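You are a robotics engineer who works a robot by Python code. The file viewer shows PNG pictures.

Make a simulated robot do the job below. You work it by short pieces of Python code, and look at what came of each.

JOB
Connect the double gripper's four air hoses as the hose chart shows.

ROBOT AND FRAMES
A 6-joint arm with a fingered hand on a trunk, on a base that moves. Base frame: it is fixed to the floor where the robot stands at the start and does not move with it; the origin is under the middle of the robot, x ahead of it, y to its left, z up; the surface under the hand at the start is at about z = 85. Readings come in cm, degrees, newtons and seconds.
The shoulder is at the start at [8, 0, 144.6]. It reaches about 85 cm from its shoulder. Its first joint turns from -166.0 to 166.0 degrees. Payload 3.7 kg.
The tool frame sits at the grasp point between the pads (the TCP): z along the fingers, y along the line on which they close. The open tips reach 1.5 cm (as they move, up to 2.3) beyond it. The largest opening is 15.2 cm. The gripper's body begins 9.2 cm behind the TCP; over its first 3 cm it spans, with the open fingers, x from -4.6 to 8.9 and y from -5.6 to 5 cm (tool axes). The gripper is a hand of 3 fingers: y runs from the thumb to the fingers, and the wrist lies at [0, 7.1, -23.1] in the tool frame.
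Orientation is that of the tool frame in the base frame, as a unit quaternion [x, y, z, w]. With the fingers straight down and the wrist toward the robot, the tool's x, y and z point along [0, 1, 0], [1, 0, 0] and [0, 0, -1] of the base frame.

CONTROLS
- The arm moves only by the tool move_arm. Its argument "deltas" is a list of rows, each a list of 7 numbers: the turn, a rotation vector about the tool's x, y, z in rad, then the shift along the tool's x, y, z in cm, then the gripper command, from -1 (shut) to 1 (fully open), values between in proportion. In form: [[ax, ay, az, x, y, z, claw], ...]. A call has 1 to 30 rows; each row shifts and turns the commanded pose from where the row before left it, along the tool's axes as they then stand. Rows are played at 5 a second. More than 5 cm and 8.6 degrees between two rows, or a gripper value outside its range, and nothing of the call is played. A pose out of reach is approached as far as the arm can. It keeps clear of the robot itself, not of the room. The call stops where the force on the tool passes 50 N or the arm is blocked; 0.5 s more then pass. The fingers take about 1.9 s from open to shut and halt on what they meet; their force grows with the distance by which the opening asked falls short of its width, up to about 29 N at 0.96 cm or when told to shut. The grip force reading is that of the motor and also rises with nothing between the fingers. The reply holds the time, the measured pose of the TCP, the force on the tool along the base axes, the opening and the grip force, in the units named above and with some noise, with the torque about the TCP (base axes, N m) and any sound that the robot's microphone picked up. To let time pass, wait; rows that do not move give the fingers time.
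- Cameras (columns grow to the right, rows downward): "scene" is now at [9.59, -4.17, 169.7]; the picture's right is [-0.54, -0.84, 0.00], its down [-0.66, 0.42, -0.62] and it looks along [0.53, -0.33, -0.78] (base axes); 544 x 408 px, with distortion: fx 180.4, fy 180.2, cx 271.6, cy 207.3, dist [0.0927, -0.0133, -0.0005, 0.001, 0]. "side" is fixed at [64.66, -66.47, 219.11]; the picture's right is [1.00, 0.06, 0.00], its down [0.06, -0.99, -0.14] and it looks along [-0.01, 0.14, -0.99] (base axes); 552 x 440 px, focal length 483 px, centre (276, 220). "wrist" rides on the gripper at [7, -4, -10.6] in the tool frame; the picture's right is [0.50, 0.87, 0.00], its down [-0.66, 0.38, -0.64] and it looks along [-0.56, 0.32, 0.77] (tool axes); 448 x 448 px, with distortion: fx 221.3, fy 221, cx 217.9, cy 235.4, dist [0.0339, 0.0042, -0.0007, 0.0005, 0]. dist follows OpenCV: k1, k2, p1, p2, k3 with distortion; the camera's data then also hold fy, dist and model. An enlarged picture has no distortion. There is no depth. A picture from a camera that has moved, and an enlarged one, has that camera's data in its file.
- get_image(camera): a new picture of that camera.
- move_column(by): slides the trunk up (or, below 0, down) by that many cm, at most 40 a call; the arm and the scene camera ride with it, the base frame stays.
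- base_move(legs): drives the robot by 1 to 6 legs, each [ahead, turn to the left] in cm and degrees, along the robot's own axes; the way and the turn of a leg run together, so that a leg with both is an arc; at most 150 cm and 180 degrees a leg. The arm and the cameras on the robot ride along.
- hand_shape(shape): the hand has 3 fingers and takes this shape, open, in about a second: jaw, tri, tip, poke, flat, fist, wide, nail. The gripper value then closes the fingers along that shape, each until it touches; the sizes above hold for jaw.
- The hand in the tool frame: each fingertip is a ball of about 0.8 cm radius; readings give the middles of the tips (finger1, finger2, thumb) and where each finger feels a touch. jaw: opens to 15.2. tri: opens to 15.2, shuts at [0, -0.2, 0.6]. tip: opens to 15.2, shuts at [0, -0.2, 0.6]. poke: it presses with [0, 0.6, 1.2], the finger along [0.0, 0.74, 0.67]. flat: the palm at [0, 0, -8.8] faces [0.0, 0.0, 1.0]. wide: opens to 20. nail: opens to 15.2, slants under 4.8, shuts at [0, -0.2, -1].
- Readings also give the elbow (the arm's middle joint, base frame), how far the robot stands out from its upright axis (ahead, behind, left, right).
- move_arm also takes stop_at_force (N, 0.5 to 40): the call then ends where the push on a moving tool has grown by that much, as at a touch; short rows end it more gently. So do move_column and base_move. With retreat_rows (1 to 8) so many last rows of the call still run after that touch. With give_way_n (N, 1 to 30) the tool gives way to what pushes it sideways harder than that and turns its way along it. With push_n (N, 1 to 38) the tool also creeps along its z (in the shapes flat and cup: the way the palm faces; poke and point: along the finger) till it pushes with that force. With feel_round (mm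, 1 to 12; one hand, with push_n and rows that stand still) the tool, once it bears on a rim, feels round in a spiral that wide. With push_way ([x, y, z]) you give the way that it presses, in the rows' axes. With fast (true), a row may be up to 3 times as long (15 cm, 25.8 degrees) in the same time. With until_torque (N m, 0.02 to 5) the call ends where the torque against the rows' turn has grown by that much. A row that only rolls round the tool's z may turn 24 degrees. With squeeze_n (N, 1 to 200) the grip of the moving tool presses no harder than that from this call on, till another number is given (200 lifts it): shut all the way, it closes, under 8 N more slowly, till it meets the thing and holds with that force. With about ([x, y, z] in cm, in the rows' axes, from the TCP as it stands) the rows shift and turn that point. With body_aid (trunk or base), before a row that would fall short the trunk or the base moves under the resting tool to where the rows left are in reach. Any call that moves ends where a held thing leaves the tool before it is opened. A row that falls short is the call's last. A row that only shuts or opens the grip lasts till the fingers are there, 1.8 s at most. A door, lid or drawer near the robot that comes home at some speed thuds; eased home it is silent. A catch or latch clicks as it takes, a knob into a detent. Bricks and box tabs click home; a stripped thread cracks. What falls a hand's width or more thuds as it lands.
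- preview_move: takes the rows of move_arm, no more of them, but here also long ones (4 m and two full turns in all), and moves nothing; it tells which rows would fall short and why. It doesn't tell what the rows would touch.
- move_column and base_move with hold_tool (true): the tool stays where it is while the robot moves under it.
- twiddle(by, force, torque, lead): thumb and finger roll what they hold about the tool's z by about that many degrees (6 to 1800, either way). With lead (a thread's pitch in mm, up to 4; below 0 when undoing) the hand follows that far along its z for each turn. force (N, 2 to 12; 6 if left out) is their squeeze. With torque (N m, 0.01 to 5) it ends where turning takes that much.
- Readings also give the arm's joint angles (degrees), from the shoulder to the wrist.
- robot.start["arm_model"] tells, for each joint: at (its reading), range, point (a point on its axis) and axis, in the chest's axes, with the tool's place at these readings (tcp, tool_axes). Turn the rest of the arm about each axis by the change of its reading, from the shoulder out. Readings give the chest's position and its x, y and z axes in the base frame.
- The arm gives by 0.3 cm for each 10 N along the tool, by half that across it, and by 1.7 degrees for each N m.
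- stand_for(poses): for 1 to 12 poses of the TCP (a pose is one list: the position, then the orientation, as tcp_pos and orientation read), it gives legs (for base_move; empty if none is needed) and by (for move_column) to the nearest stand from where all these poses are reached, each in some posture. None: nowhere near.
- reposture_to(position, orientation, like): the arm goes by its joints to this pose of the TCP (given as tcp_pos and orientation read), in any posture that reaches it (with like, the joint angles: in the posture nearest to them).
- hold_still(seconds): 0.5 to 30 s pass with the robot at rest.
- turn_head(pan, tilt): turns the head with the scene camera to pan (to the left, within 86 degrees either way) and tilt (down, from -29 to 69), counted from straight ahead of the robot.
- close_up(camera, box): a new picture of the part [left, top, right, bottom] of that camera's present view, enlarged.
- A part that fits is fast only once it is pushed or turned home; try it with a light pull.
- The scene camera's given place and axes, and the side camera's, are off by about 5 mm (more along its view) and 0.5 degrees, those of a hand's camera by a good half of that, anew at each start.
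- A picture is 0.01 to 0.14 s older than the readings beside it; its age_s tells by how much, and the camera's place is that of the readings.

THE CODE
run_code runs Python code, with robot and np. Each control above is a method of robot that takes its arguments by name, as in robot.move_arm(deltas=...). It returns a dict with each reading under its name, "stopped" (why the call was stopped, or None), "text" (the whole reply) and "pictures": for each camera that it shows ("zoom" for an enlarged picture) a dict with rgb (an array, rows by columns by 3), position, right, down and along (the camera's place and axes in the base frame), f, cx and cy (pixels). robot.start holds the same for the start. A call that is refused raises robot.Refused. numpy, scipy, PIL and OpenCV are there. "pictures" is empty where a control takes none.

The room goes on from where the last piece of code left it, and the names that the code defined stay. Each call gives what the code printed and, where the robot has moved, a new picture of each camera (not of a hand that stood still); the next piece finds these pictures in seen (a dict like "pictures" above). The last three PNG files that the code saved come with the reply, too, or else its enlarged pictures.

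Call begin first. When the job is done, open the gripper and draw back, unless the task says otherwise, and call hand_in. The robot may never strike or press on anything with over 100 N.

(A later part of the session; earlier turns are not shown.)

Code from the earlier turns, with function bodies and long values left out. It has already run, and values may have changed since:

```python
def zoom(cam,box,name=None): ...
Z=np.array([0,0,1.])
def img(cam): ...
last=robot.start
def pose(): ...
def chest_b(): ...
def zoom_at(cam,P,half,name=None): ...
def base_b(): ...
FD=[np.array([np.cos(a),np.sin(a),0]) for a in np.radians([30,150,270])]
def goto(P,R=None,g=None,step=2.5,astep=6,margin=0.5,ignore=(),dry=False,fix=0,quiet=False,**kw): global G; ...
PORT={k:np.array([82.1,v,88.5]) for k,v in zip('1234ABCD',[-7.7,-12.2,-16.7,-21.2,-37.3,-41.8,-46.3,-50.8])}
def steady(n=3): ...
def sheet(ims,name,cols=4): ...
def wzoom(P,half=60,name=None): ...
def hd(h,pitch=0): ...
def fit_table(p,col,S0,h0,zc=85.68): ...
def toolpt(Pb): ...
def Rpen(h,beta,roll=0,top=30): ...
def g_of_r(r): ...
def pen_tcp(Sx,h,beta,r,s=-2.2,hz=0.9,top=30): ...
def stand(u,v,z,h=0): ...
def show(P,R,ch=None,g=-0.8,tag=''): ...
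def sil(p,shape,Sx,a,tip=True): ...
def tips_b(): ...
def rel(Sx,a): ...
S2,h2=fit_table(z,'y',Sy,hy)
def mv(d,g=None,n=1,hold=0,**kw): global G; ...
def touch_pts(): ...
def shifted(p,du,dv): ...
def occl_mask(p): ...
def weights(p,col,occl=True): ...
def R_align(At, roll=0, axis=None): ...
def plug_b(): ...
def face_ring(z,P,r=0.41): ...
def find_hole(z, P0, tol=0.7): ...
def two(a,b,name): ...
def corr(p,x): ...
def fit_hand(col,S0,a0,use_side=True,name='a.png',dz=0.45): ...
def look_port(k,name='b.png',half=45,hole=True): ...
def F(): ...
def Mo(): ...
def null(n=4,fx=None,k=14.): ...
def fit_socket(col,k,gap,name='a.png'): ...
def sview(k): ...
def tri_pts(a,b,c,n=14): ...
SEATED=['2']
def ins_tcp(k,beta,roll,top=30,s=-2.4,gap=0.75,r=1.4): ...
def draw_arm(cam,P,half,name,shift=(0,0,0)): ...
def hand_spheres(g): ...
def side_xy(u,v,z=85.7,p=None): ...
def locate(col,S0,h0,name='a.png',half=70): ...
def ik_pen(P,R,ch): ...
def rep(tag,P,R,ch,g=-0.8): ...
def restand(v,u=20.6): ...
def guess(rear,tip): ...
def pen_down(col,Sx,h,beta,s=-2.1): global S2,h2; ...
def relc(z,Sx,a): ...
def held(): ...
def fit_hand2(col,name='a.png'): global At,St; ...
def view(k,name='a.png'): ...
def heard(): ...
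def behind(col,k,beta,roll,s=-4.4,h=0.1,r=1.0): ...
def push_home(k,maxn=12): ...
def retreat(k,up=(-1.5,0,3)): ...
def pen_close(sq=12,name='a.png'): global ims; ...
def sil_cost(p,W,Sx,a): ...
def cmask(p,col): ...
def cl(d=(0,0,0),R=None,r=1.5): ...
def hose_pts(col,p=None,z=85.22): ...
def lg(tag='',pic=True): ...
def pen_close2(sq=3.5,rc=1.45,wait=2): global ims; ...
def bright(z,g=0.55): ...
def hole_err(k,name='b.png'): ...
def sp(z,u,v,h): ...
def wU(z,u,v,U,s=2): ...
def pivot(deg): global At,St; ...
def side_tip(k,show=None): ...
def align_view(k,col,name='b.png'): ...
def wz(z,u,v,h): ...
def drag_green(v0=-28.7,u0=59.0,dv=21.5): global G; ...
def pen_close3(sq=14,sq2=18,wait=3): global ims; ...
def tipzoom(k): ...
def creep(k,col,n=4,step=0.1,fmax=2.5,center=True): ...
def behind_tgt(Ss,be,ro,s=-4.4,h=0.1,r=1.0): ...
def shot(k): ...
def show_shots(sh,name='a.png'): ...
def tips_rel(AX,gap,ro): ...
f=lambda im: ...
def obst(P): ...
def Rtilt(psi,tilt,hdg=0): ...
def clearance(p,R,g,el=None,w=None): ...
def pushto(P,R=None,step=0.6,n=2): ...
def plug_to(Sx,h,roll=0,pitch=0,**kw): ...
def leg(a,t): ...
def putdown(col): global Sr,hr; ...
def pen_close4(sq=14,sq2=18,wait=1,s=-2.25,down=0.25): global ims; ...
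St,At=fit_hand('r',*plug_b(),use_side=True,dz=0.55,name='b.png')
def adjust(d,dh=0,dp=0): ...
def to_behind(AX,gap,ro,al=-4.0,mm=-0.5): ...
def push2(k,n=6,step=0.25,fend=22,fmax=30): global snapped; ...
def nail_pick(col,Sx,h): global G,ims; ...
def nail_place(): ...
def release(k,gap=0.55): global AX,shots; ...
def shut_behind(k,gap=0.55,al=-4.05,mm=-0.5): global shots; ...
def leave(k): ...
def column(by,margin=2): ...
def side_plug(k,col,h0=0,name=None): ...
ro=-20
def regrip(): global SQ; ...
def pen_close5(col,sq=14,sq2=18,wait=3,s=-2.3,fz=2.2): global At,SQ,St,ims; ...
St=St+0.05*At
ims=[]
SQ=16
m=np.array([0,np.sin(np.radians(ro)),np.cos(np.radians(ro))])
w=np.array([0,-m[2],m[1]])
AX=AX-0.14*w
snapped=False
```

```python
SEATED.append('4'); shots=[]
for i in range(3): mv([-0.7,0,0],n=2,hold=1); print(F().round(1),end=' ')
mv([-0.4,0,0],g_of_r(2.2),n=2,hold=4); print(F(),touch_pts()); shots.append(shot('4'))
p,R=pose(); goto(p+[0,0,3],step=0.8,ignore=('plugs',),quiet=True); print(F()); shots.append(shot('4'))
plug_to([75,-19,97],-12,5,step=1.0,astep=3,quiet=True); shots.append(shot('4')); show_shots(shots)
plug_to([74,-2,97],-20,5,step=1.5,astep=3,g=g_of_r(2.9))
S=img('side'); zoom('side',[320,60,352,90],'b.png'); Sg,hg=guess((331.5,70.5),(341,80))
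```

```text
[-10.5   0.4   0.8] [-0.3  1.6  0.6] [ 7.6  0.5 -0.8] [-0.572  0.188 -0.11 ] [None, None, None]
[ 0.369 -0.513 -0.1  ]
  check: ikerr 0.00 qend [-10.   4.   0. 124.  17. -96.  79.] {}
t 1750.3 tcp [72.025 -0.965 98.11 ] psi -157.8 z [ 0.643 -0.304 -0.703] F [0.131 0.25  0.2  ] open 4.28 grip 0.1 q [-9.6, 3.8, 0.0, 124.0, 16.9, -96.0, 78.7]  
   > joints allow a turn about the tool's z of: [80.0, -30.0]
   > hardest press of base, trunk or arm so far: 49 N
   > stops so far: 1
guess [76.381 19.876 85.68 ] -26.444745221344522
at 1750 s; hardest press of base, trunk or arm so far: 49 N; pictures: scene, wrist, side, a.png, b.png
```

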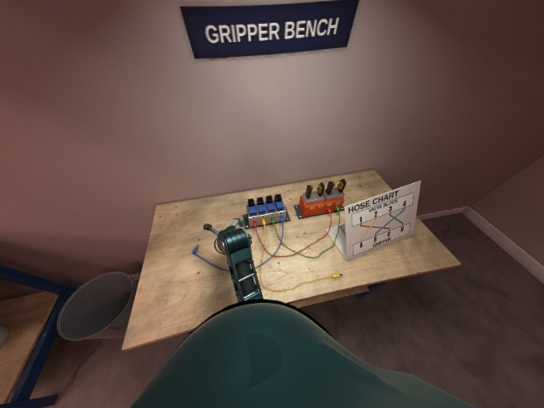

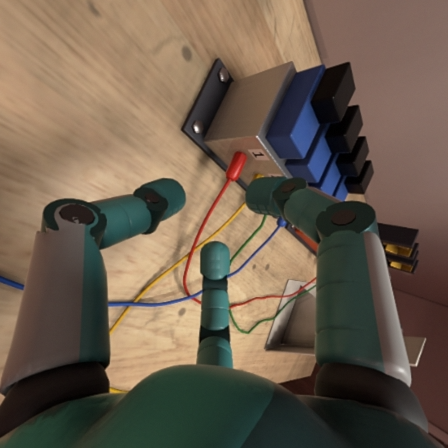

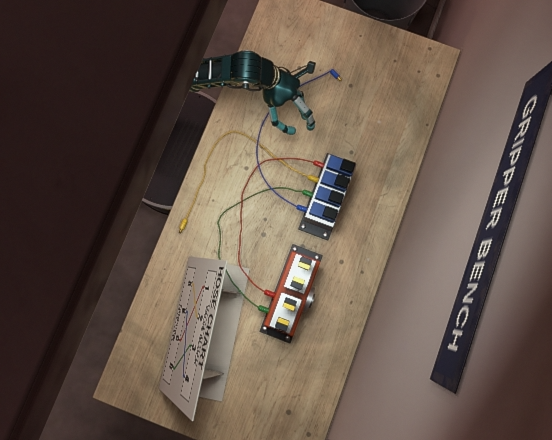

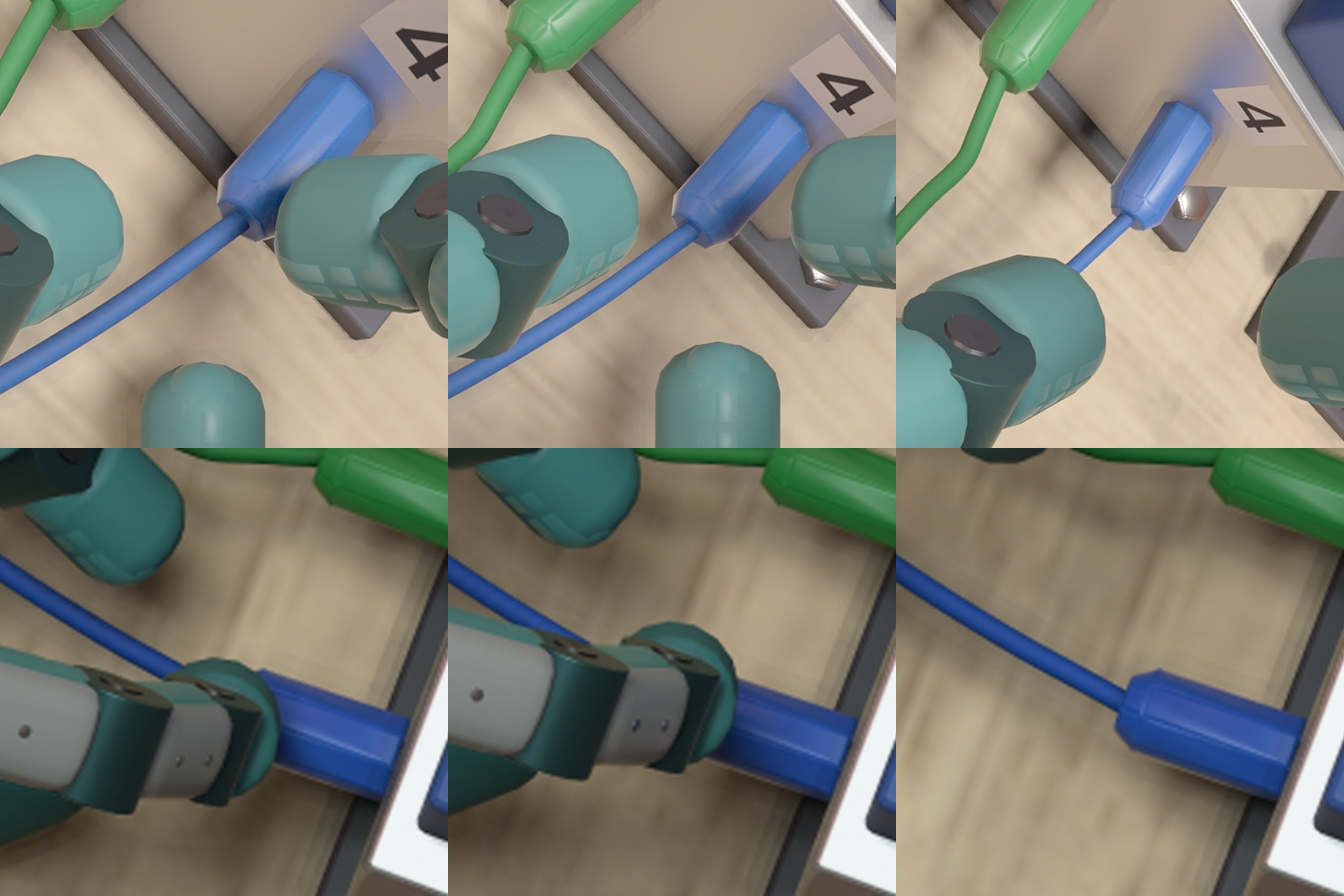

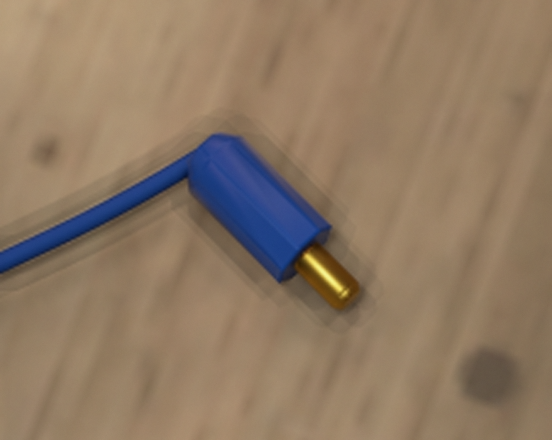

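```python
goto(pen_tcp(Sg,hg,46,1.9,-2.3)+[0,0,7],Rpen(hg,46),g=g_of_r(2.9),step=2)
pen_down('b',Sg+[0,0.4,0],hg-2,46,s=-2.3)
```

```text
check: ikerr 0.00 qend [-42.  18.   0.  94.  -3. -73. 112.] {}
t 1753.2 tcp [74.631 21.035 93.95 ] psi -167.4 z [ 0.626 -0.312 -0.714] F [-0.221  0.036 -0.5  ] open 4.28 grip 0.1 q [-42.4, 18.2, 0.0, 93.1, -3.3, -72.2, 112.4]  
   > joints allow a turn about the tool's z of: [40.0, -80.0]
   > hardest press of base, trunk or arm so far: 49 N
   > stops so far: 1
plug shoulder [76.028 20.327 85.68 ] heading -27.0 fill 0.79
plug shoulder [76.117 20.187 85.68 ] heading -27.1 fill 0.86
stopped
plug shoulder [76.107 20.072 85.68 ] heading -25.8 fill 0.99
tips rel [[0.11, 0.04, 2.89], [-2.55, -1.99, 0.52], [-2.53, 2.16, 0.53]] [None, None, [-0.51, -2.64, 1.65]] [-0.037  0.387  0.88 ]
at 1760 s; hardest press of base, trunk or arm so far: 49 N; pictures: scene, wrist, side, a.png
```

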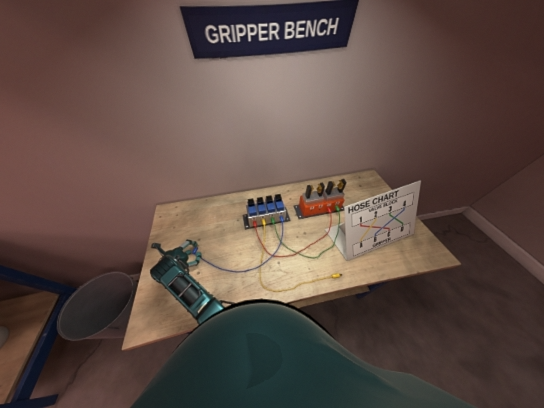

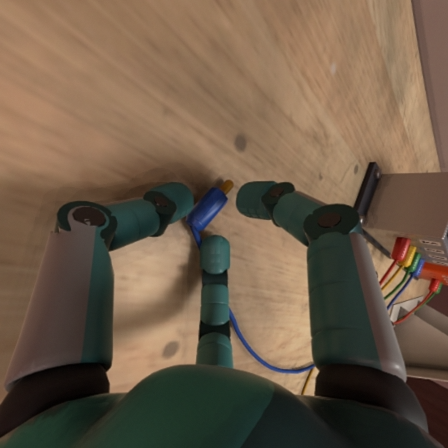

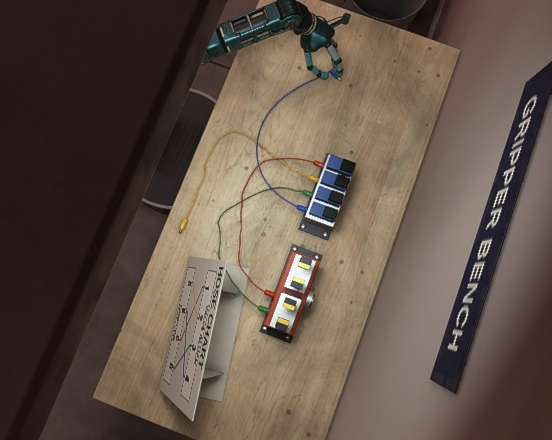

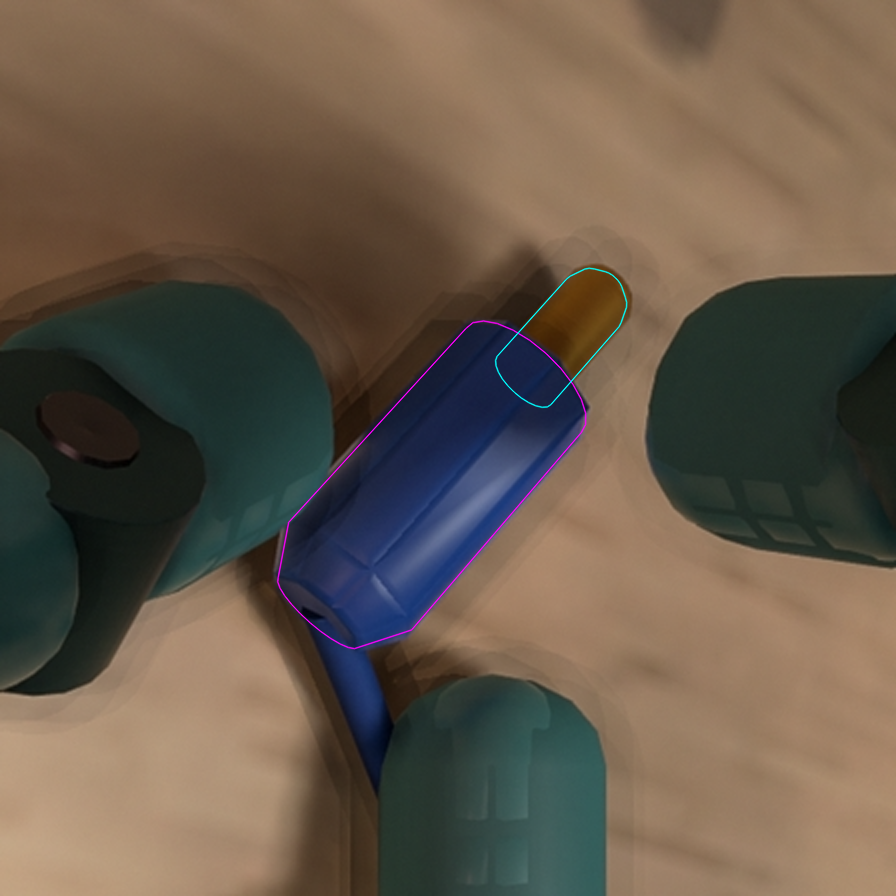

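```python
pen_close5('b')
```

```text
plug shoulder [76.05  20.231 85.882] heading -26.5 fill 0.95
[[0.23, -0.08, 2.69], [-2.41, -2.14, 0.32], [-2.43, 2.01, 0.32]]
plug shoulder [75.741 19.645 85.882] heading -32.5 fill 0.79
[[-0.31, 0.53, 2.18], [-2.16, -1.4, 0.23], [-2.46, 1.98, 0.14]]
extra steps 1
a r [1.89 1.81 1.92] z [0.58 0.6  0.44] open 2.22 grip 0.0 F [0.3 0.2 3. ] [None, None, [-0.51, -1.95, 1.49]] sep 0.00 tipsep 3.24
shut r [0.58 1.45 1.53] z [0.61 0.61 0.57] open 1.05 grip 4.7 F [ 0.1 -0.1  3.7] [[0.46, 0.18, 1.47], [-1.02, 0.05, 0.88], [-0.45, -1.14, 0.71]] sep 1.33 tipsep 2.56
sq2 r [0.41 1.45 1.53] z [0.45 0.61 0.57] open 1.0 grip 5.6 F [ 0.2 -0.6  4.4] [[0.16, 0.16, 1.28], [-0.99, 0.11, 0.82], [-0.41, -1.2, 0.74]] sep 1.43 tipsep 2.56
up r [0.67 1.01 0.89] z [0.75 0.73 0.73] open 0.01 grip 6.1 F [ 0.1 -0.3  1.2] [None, None, None] sep 0.00 tipsep 1.65
 r [0.61 0.74 0.73] z [0.61 0.66 0.6 ] open 0.01 grip 18.2 F [-0.4  0.4  1.4] [None, None, None] sep 0.00 tipsep 1.29
   squeeze -> 9.5 9.8
 r [0.66 0.82 0.88] z [0.67 0.66 0.61] open 0.01 grip 9.6 F [-0.4 -0.1  0.8] [None, None, None] sep 0.00 tipsep 1.44
 r [0.66 0.82 0.88] z [0.67 0.66 0.61] open 0.01 grip 9.5 F [0.2 0.  1.2] [None, None, None] sep 0.00 tipsep 1.44
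MISSED
at 1778 s; hardest press of base, trunk or arm so far: 49 N; pictures: scene, wrist, side, a.png
```

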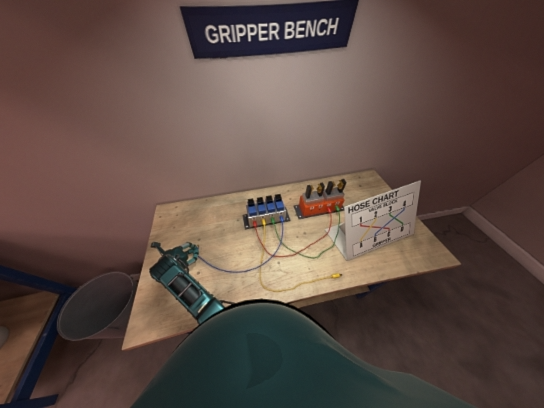

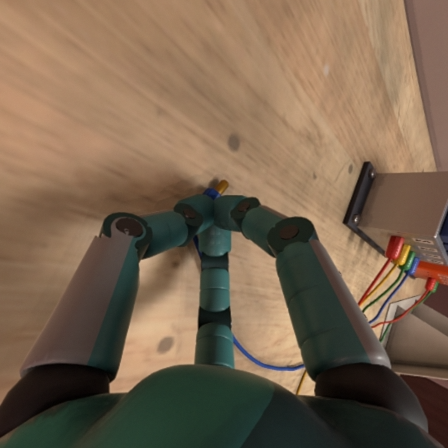

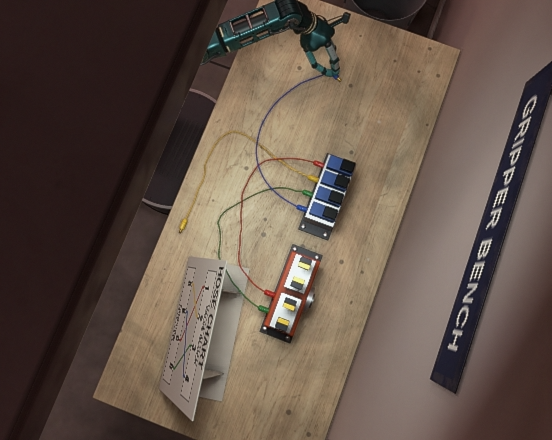

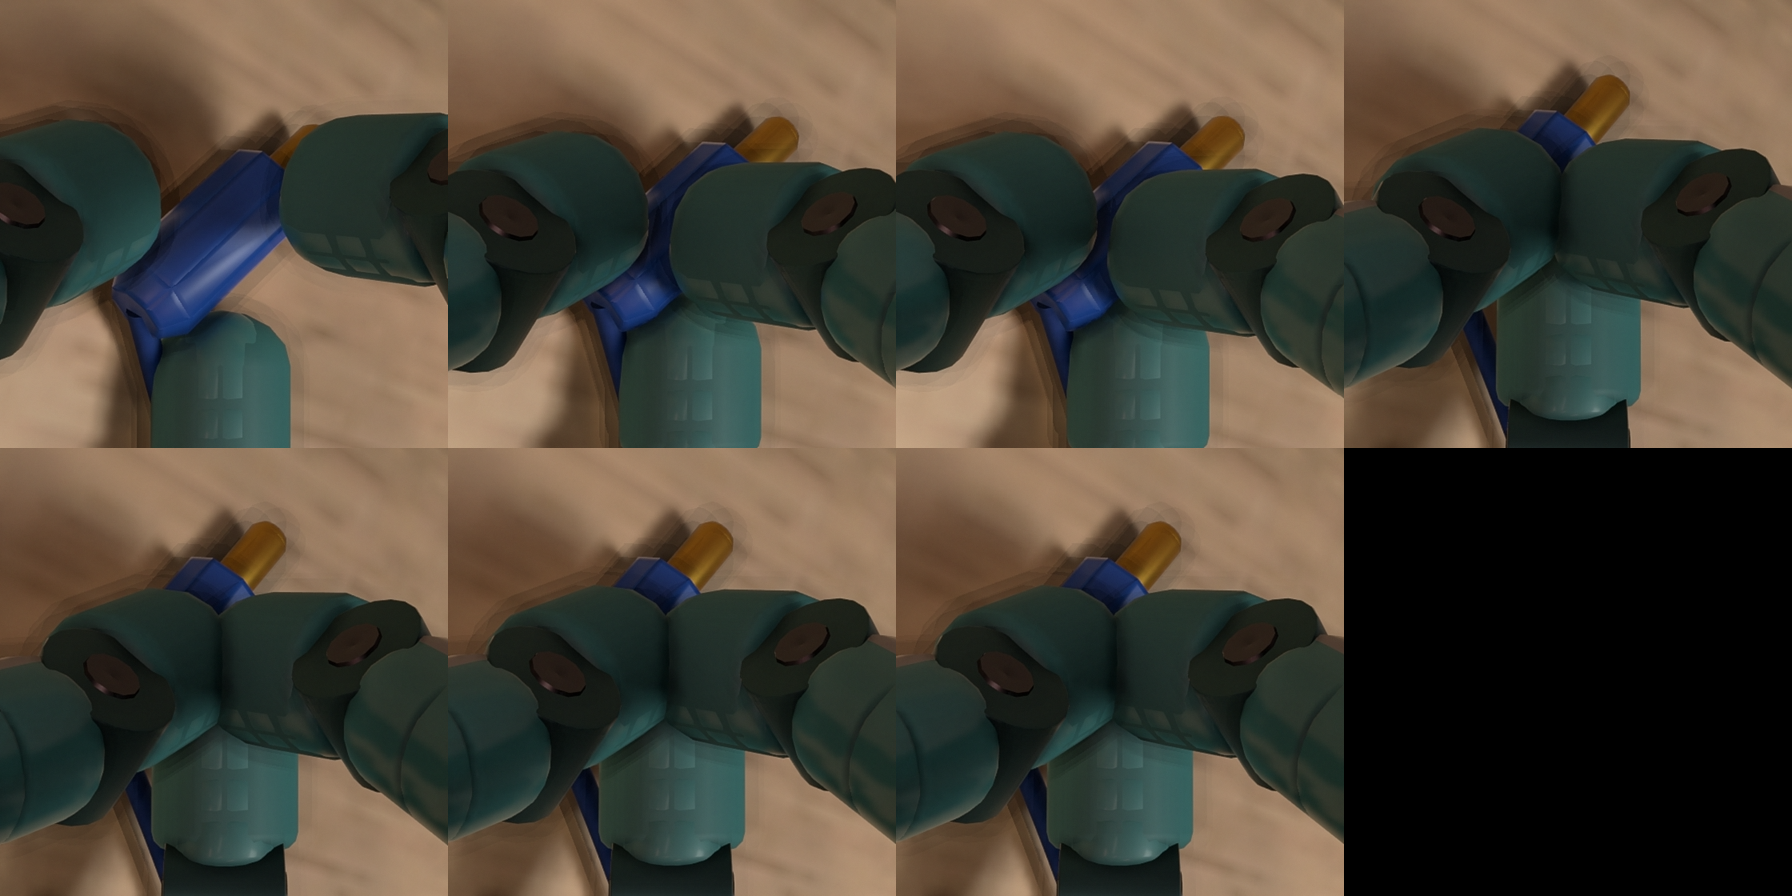

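```python
def pen_close5(col,sq=14,sq2=18,wait=3,s=-2.3,fz=2.2):
    global ims,St,At,SQ
    ims=[]; z=wzoom(S2-hd(h2),60); p,R=z['tool']; T=p+np.array(last['fingertips'])@R.T; zc=T[1:,2].mean()-0.32
    S3,h3=fit_table(z,col,S2,h2,zc); a=hd(h3); l=np.cross(Z,a); rr=np.array(relc(z,S3,a)); print(rr.tolist())
    mv((s-0.1-(rr[1,0]+rr[2,0])/2)*a-(rr[1,1]+rr[2,1])/2*l+[0,0,-0.15],g_of_r(1.76),hold=4,squeeze_n=6); lg('a0',False)
    t=touch_pts()
    if t[1] is None or t[2] is None: mv([0,0,-0.05],g_of_r(1.58),hold=4); lg('a1',False)
    mv([0,0,-0.1],n=1,hold=3)
    for i in range(5):
        if F()[2]>=fz: break
        mv([0,0,-0.12],hold=3)
    print('extra steps',i); lg('a')
    mv([0,0,0],-1,hold=6,squeeze_n=sq); lg('shut')
    mv([0,0,0],hold=5,squeeze_n=sq2); lg('sq2'); SQ=sq2
    mv([0,0,1.4],n=6,hold=1); lg('up')
    if sum(t is not None for t in touch_pts())<2: print('MISSED'); sheet(ims[-8:],'a.png',4); return
    for i in range(wait): regrip(); steady(5); lg()
    sheet(ims[-8:],'a.png',4)
    if sum(t is not None for t in touch_pts())<2: print('MISSED'); return
    St=np.array([0.35,0.3,2.35]); At=np.cos(np.radians(46))*Z+np.sin(np.radians(46))*FD[0]
    St,At=fit_hand(col,*plug_b(),use_side=False,dz=0.6,name='b.png'); print('beta',np.degrees(np.arccos(At[2])))
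mv([0,0,0.8],g_of_r(2.9),n=2,hold=4,squeeze_n=6); mv([0,0,1.0],n=2)
Sr,hr=locate('b',S2,h2,'a.png')
pen_down('b',Sr,hr,46,s=-2.3)
```

```text
plug shoulder [75.999 19.994 85.68 ] heading -24.8 fill 0.88
plug shoulder [76.023 19.938 85.68 ] heading -24.3 fill 0.77
plug shoulder [76.084 19.978 85.68 ] heading -24.5 fill 0.46
stopped
plug shoulder [76.07  20.153 85.68 ] heading -25.4 fill 0.93
tips rel [[0.13, -0.11, 2.72], [-2.3, -2.12, 0.25], [-2.52, 2.16, 0.1]] [None, None, [-0.51, -2.54, 1.58]] [-0.167 -0.303  1.04 ]
at 1787 s; hardest press of base, trunk or arm so far: 49 N; pictures: scene, wrist, side, a.png
```

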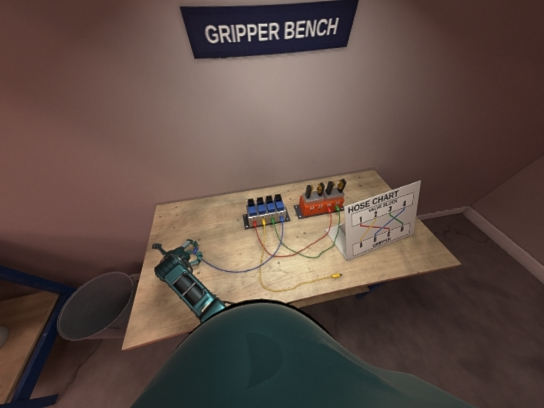

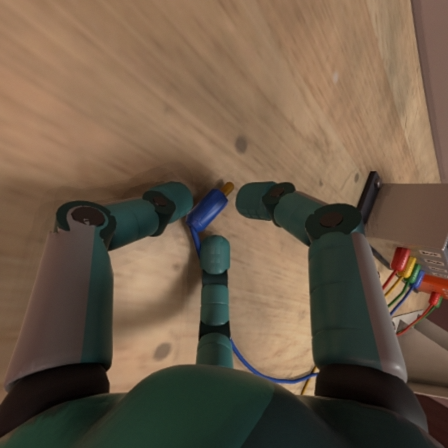

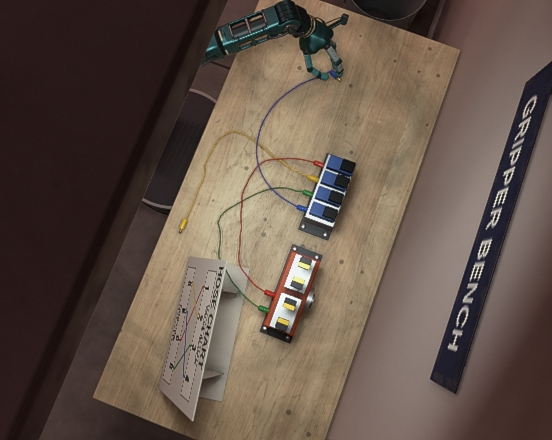

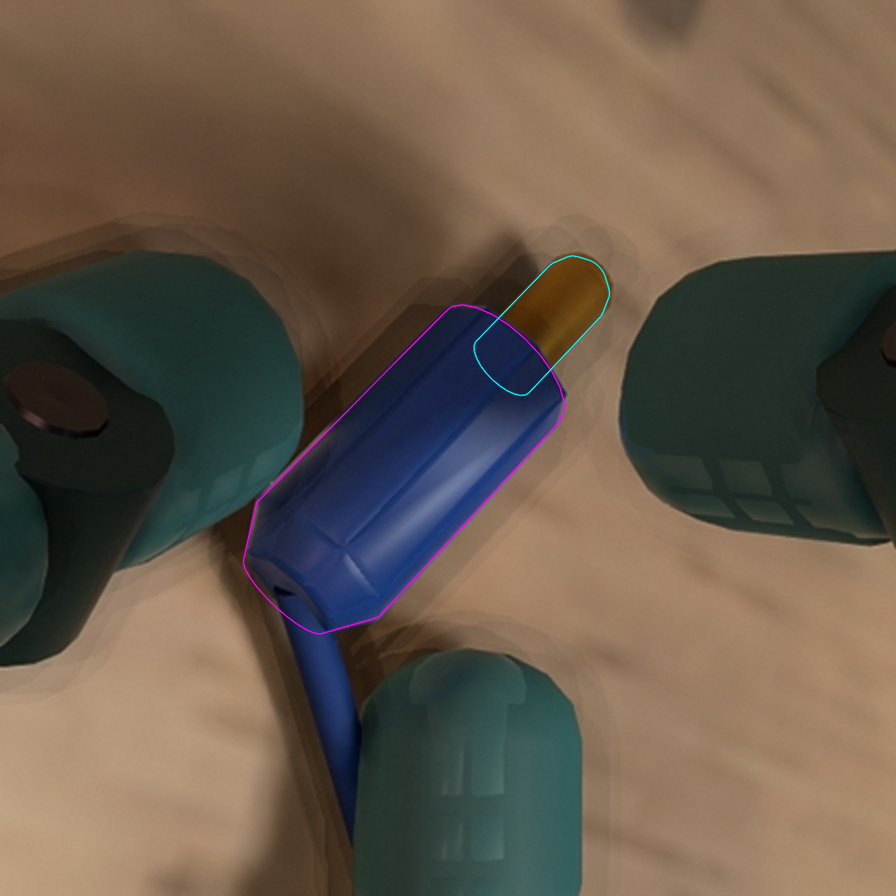

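```python
pen_close5('b',s=-2.2)
```

```text
plug shoulder [76.111 20.047 85.535] heading -24.9 fill 0.96
[[0.05, -0.03, 2.87], [-2.4, -2.02, 0.39], [-2.59, 2.26, 0.25]]
a0 r [1.31 1.58 1.54] z [0.36 0.42 0.48] open 2.04 grip 4.4 F [0.1 0.3 0.1] [None, [-1.22, 0.23, 0.63], [-0.34, -1.03, 0.61]] sep 1.54 tipsep 2.71
extra steps 1
a r [1.63 1.61 1.6 ] z [0.55 0.56 0.6 ] open 1.64 grip 0.0 F [ 0.6 -0.1  3.7] [None, [-1.09, 0.19, 0.69], [-0.42, -1.04, 0.8]] sep 1.40 tipsep 2.75
shut r [0.44 1.25 1.35] z [0.04 0.46 0.45] open 1.28 grip 14.1 F [-0.  -0.4  5.2] [[-0.04, 0.03, 0.9], [-0.96, 0.06, 0.66], [-0.42, -0.93, 0.61]] sep 1.13 tipsep 2.26
sq2 r [0.14 1.25 1.23] z [-0.15  0.46  0.48] open 1.2 grip 17.9 F [-0.5 -0.8  6.5] [[-0.2, -0.25, 0.54], [-1.02, 0.15, 0.85], [-0.31, -0.81, 0.56]] sep 1.23 tipsep 2.12
up r [0.07 1.25 1.23] z [-0.05  0.46  0.48] open 1.18 grip 17.9 F [-0.  -0.5  0.1] [None, [-0.89, 0.13, 0.71], [-0.24, -0.84, 0.52]] sep 1.18 tipsep 2.12
   squeeze -> 9.5 10.3
 r [0.14 1.28 1.1 ] z [0.08 0.63 0.57] open 0.96 grip 9.0 F [ 0.2  0.4 -0.4] [None, [-0.88, 0.06, 0.73], [-0.28, -0.82, 0.71]] sep 1.07 tipsep 2.05
 r [0.14 1.28 1.1 ] z [0.08 0.63 0.57] open 0.96 grip 9.1 F [-0.   0.2 -0.5] [None, [-0.9, 0.08, 0.65], [-0.29, -0.81, 0.75]] sep 1.08 tipsep 2.05
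 r [0.14 1.28 1.1 ] z [0.08 0.63 0.57] open 0.96 grip 9.5 F [ 0.3 -0.  -0.3] [None, [-0.93, 0.12, 0.71], [-0.25, -0.79, 0.67]] sep 1.14 tipsep 2.05
in hand: S [76.195 19.752 87.013] heading -22.6 pitch -2.9 tool S [0.389 0.413 2.333] a [0.607 0.315 0.73 ] shift [ 0.142 -0.065]
   tips rel [[-1.94, 0.12, 1.22], [-2.1, -0.86, 0.28], [-1.99, 1.18, 0.42]]
beta 43.154307043826414
at 1804 s; hardest press of base, trunk or arm so far: 49 N; pictures: scene, wrist, side, a.png, b.png
```

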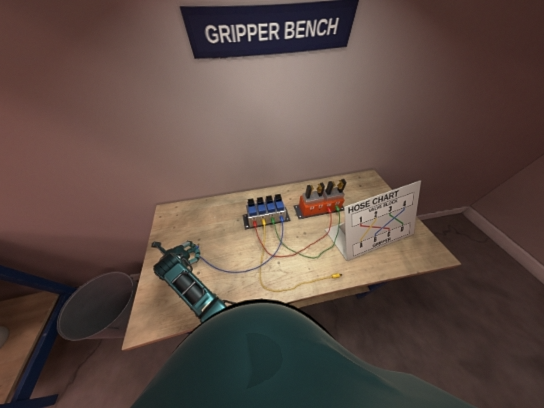

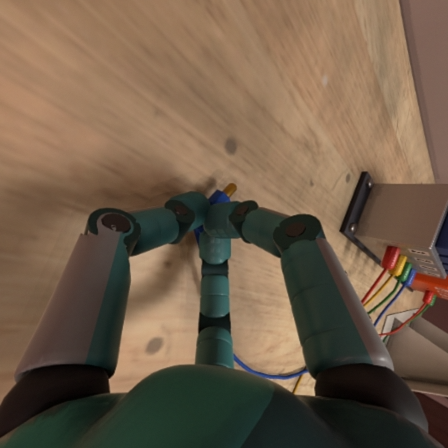

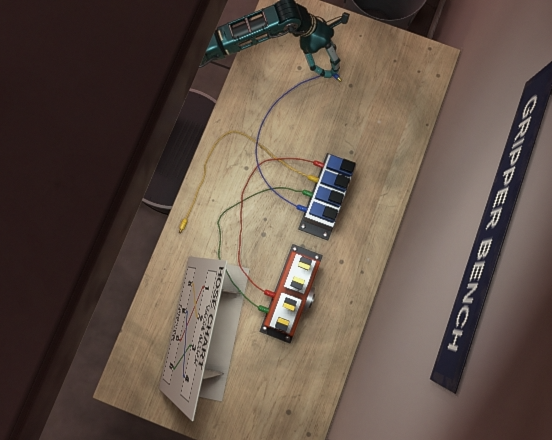

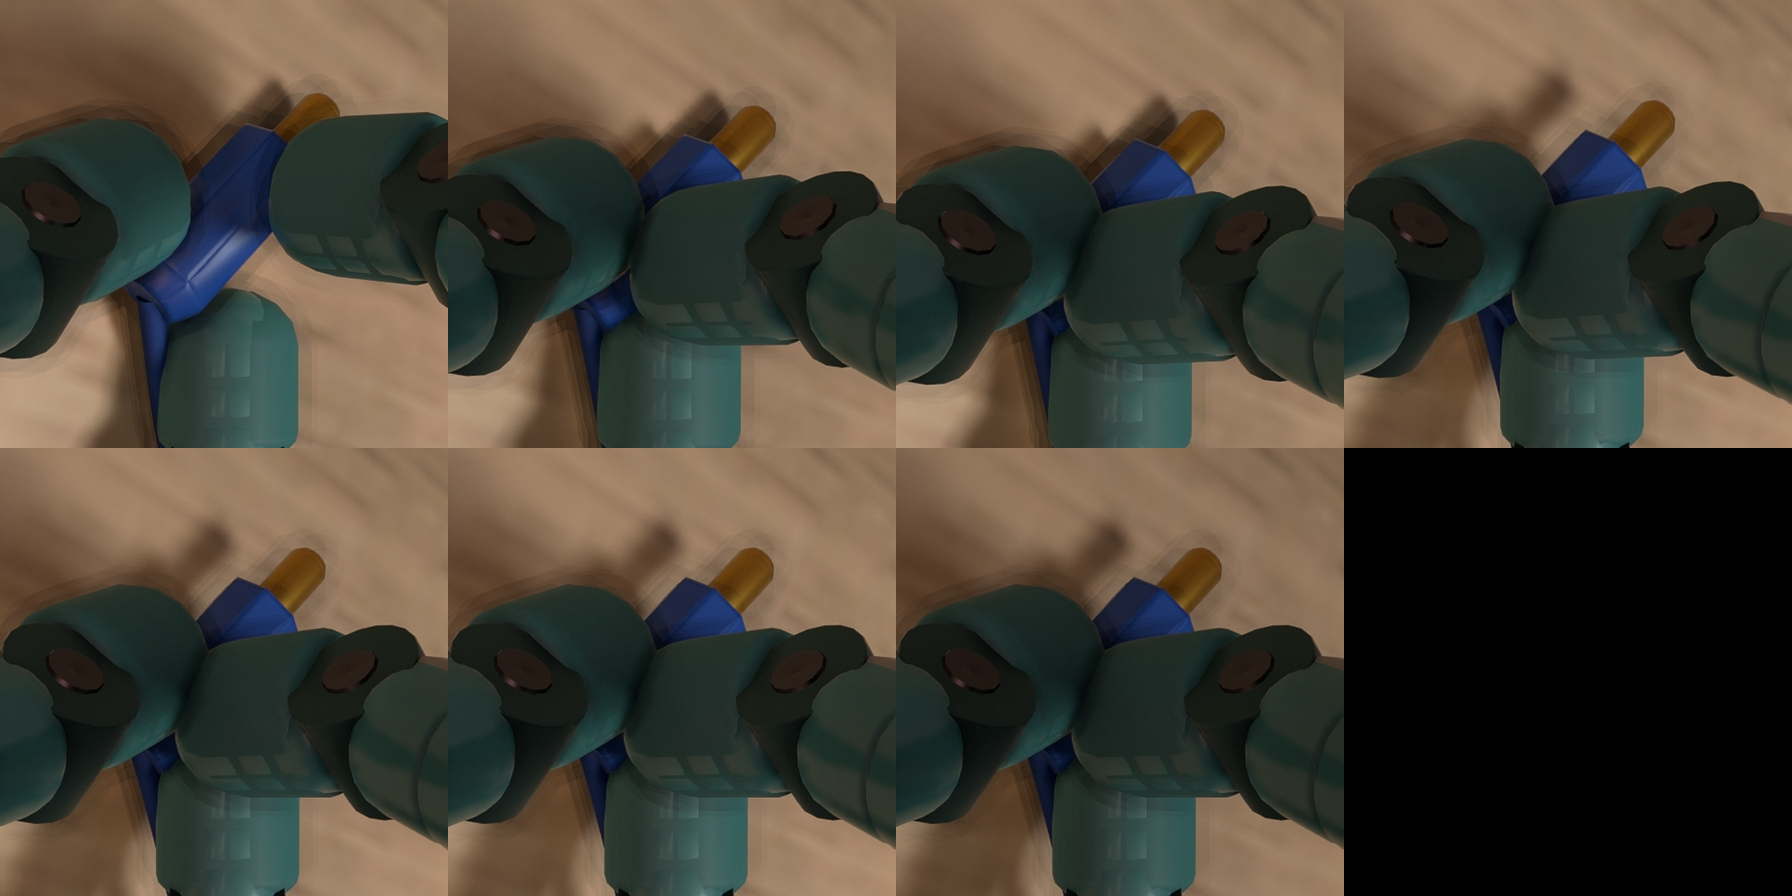

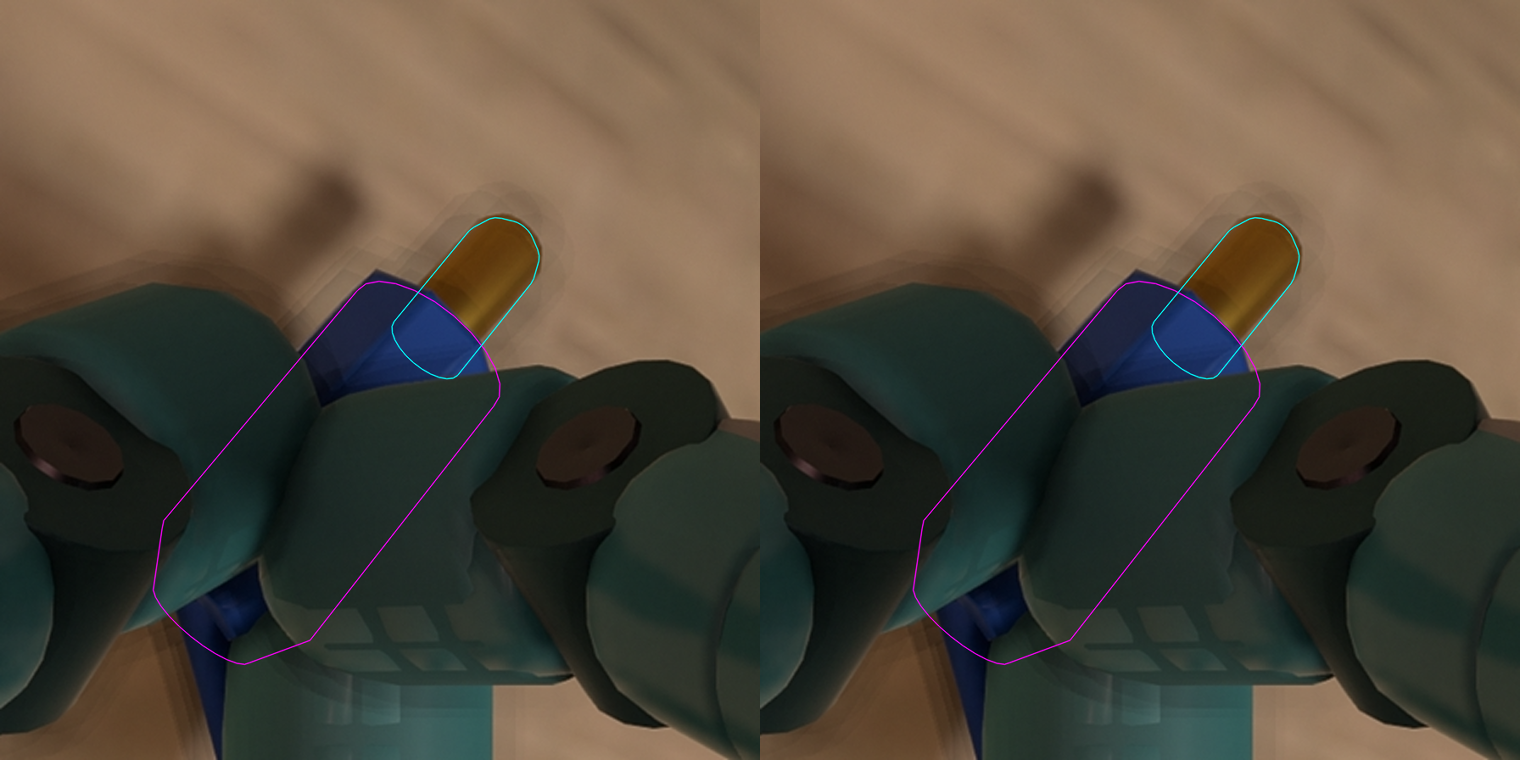

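```python
mv([0,0,3.0],n=5)
ims=[]
for Sx,h,r_ in [([66,12,92],-30,0),([60,-2,92],-35,10),([61,-17,92],-35,20)]:
    plug_to(Sx,h,r_,step=1.2,astep=3,quiet=True); regrip(); lg(str(Sx))
sheet(ims,'b.png',3); zoom_at('side',[66,-10,86],90,'a.png');
```

```text
[66, 12, 92] r [0.14 1.28 1.1 ] z [0.08 0.63 0.57] open 0.96 grip 9.5 F [ 0.  -0.8  0. ] [None, [-0.92, 0.1, 0.67], [-0.22, -0.86, 0.69]] sep 1.19 tipsep 2.05
[60, -2, 92] r [0.14 1.28 1.1 ] z [0.08 0.63 0.57] open 0.94 grip 9.3 F [-0.5  0.2  0.7] [None, [-0.87, 0.04, 0.79], [-0.24, -0.85, 0.68]] sep 1.10 tipsep 2.05
[61, -17, 92] r [0.14 1.28 1.1 ] z [0.08 0.63 0.57] open 0.94 grip 9.7 F [ 1.1  0.2 -0.4] [None, [-1.02, 0.07, 0.94], [-0.21, -0.77, 0.72]] sep 1.19 tipsep 2.05
at 1814 s; hardest press of base, trunk or arm so far: 49 N; pictures: scene, wrist, side, b.png, a.png
```

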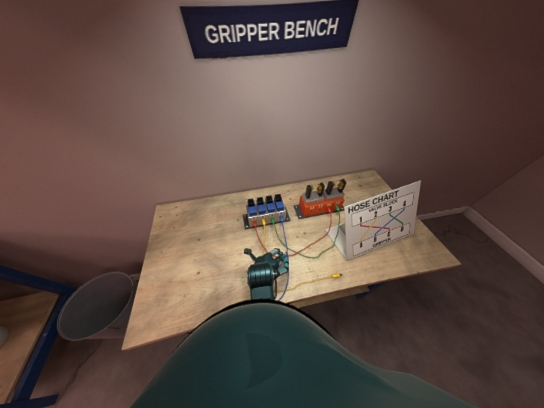

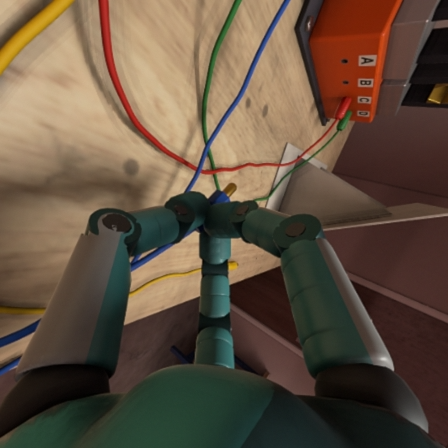

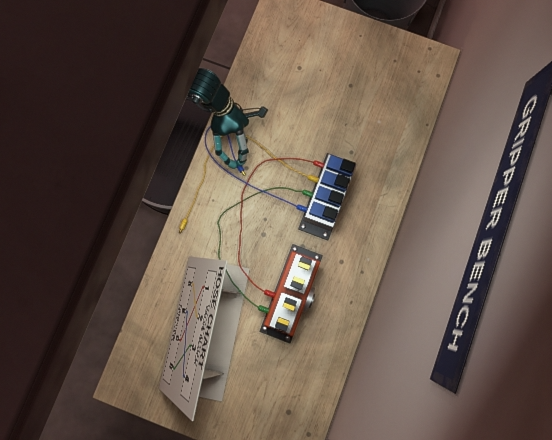

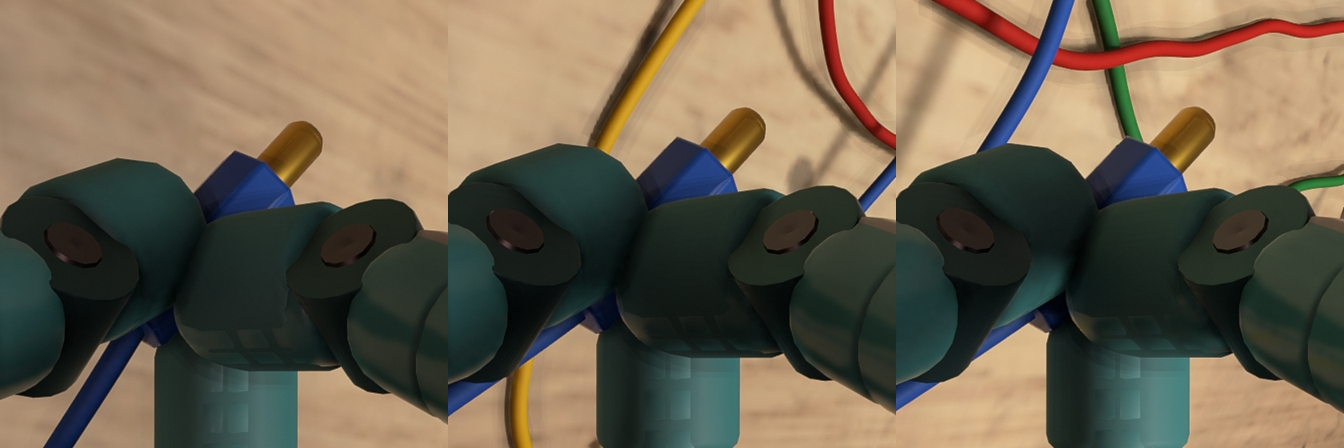

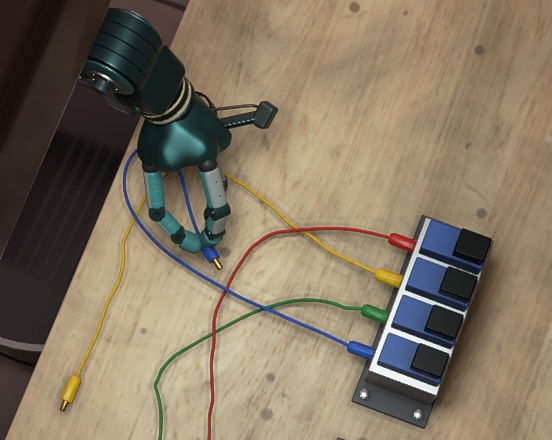

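```python
column(9); regrip(); lg('a',False)
plug_to([65,-19,106],-35,20,step=1.0,astep=3); lg('b',False); zoom_at('side',[63,-18,90],70,'b.png')
plug_to([67,-28,106],-35,25,step=1.0,astep=3,margin=2); lg('c',False); zoom_at('side',[63,-18,90],70,'a.png');
```

```text
chest [ 21.2  -3.3 146.9] tcp [ 59.753 -15.335 102.09 ] None
a r [0.14 1.28 1.1 ] z [0.08 0.63 0.57] open 0.94 grip 9.3 F [ 0.1 -0.1 -0.5] [None, [-1.04, 0.15, 0.93], [-0.29, -0.76, 0.7]] sep 1.20 tipsep 2.05
  check: ikerr 0.00 qend [   7.   -4.    0.  133.    3. -104.   70.] {}
t 1817.5 tcp [ 63.654 -17.231 107.07 ] psi -166.6 z [ 0.442 -0.645 -0.624] F [-0.418 -0.34  -0.5  ] open 0.94 grip 9.7 q [6.5, -4.4, 0.0, 132.9, 2.8, -103.4, 70.2]  
   > touch: [-, [-1.02, 0.12, 0.84], [-0.29, -0.8, 0.71]]
   > joints allow a turn about the tool's z of: [90.0, -10.0]
   > hardest press of base, trunk or arm so far: 49 N
   > stops so far: 1
b r [0.14 1.28 1.1 ] z [0.08 0.63 0.57] open 0.94 grip 9.7 F [-0.4 -0.3 -0.5] [None, [-1.02, 0.12, 0.84], [-0.29, -0.8, 0.71]] sep 1.18 tipsep 2.05
  check: ikerr 0.00 qend [  21.    4.    0.  123.    4. -104.   55.] {}
t 1820.0 tcp [ 65.794 -26.221 106.93 ] psi -165.3 z [ 0.41  -0.682 -0.606] F [-0.471  0.167 -1.2  ] open 0.94 grip 9.9 q [21.0, 4.0, 0.0, 122.7, 4.6, -104.7, 55.4]  
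   > touch: [-, [-1.01, 0.06, 0.99], [-0.31, -0.84, 0.74]]
   > joints allow a turn about the tool's z of: [100.0, -20.0]
   > hardest press of base, trunk or arm so far: 49 N
   > stops so far: 1
c r [0.14 1.28 1.1 ] z [0.08 0.63 0.57] open 0.94 grip 9.9 F [-0.5  0.2 -1.2] [None, [-1.01, 0.06, 0.99], [-0.31, -0.84, 0.74]] sep 1.17 tipsep 2.05
at 1820 s; hardest press of base, trunk or arm so far: 49 N; pictures: scene, wrist, side, b.png, a.png
```

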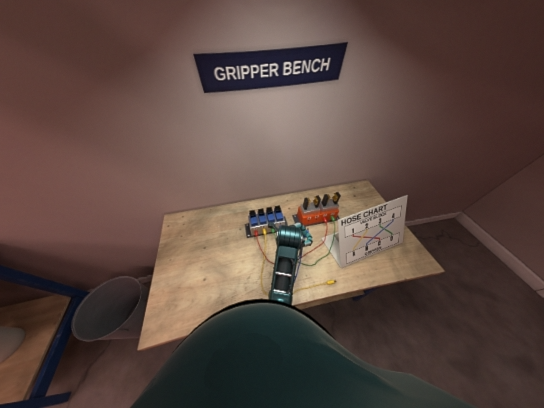

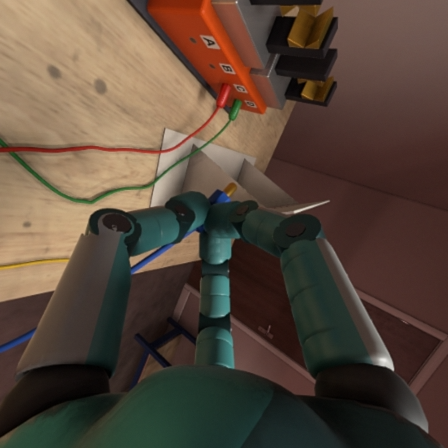

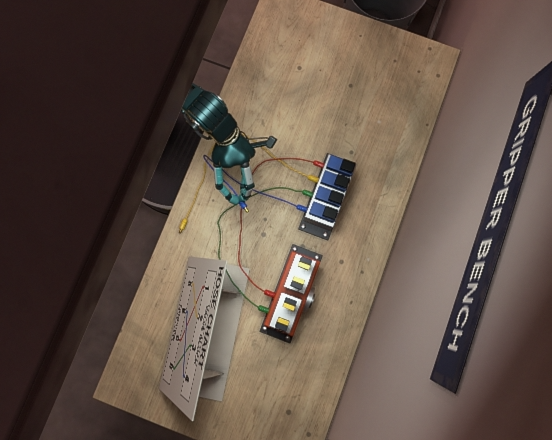

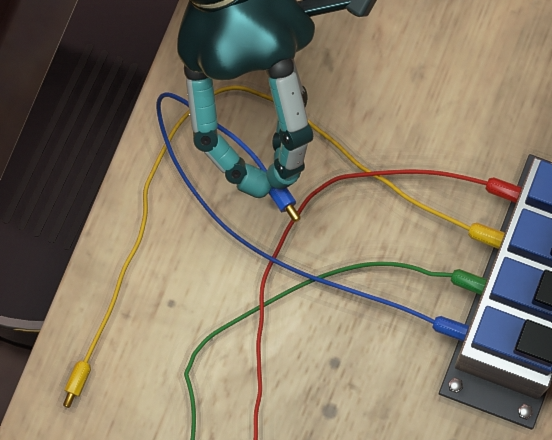

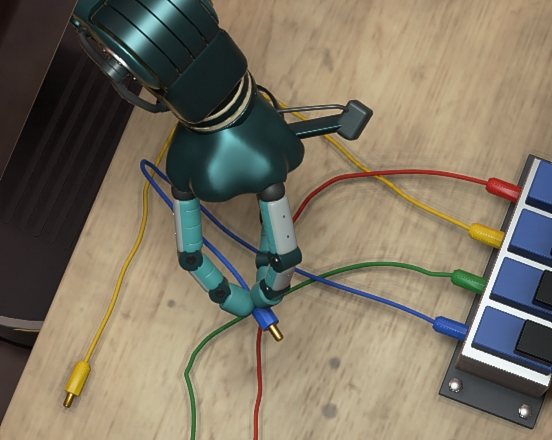

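```python
ro=47
plug_to([73,-32,102],-12,35,step=1.0,astep=3,margin=2); lg('a',False)
column(-8); lg('b',False)
Ri=R_align(At,ro,hd(1)); 
for cz in (139,135):
    ch=stand(*chest_b()[0][:2],cz,base_b()[1]); rep('B %d'%cz,PORT['B']-[0.0,0,0]-Ri@St,Ri,ch,g=g_of_r(1.3)); rep('   open back',PORT['B']-[2.6,0.4,0.4]-Ri@St,Ri,ch,g=g_of_r(2.25))
zoom_at('side',[65,-24,90],70,'a.png');
```

```text
check: ikerr 0.00 qend [ 29.   9.   0. 105.   6. -93.  22.] {}
t 1822.4 tcp [ 71.18  -30.702 102.71 ] psi -140.6 z [ 0.626 -0.572 -0.53 ] F [ 0.758 -0.078 -0.2  ] open 0.94 grip 9.6 q [28.6, 8.4, 0.0, 105.0, 5.9, -93.0, 22.6]  
   > touch: [-, [-0.96, 0.13, 0.89], [-0.32, -0.74, 0.74]]
   > joints allow a turn about the tool's z of: [130.0, -200.0]
   > hardest press of base, trunk or arm so far: 49 N
   > stops so far: 1
a r [0.14 1.28 1.1 ] z [0.08 0.63 0.57] open 0.94 grip 9.6 F [ 0.8 -0.1 -0.2] [None, [-0.96, 0.13, 0.89], [-0.32, -0.74, 0.74]] sep 1.09 tipsep 2.05
chest [ 21.2  -3.3 139. ] tcp [ 71.18  -30.702  94.87 ] None
b r [0.14 1.28 1.1 ] z [0.08 0.63 0.57] open 0.94 grip 9.8 F [-0.8 -0.   0.6] [None, [-0.94, 0.1, 0.86], [-0.32, -0.85, 0.68]] sep 1.15 tipsep 2.05
   B 139 (array([ 34.,  26.,   0.,  66.,   4., -68.,  -1.]), {'table': (2.5, 10), 'plugs': (2.6, 4)})
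      open back (array([ 37.,  22.,   0.,  71.,   5., -69.,  -3.]), {'table': (1.6, 9), 'plugs': (2.1, 4)})
   B 135 (array([ 34.,  26.,   0.,  75.,   3., -76.,  -0.]), {'table': (2.5, 10), 'plugs': (2.6, 4)})
      open back (array([ 37.,  22.,   0.,  80.,   4., -78.,  -3.]), {'table': (1.6, 9), 'plugs': (2.1, 4)})
at 1824 s; hardest press of base, trunk or arm so far: 49 N; pictures: scene, wrist, side, a.png
```

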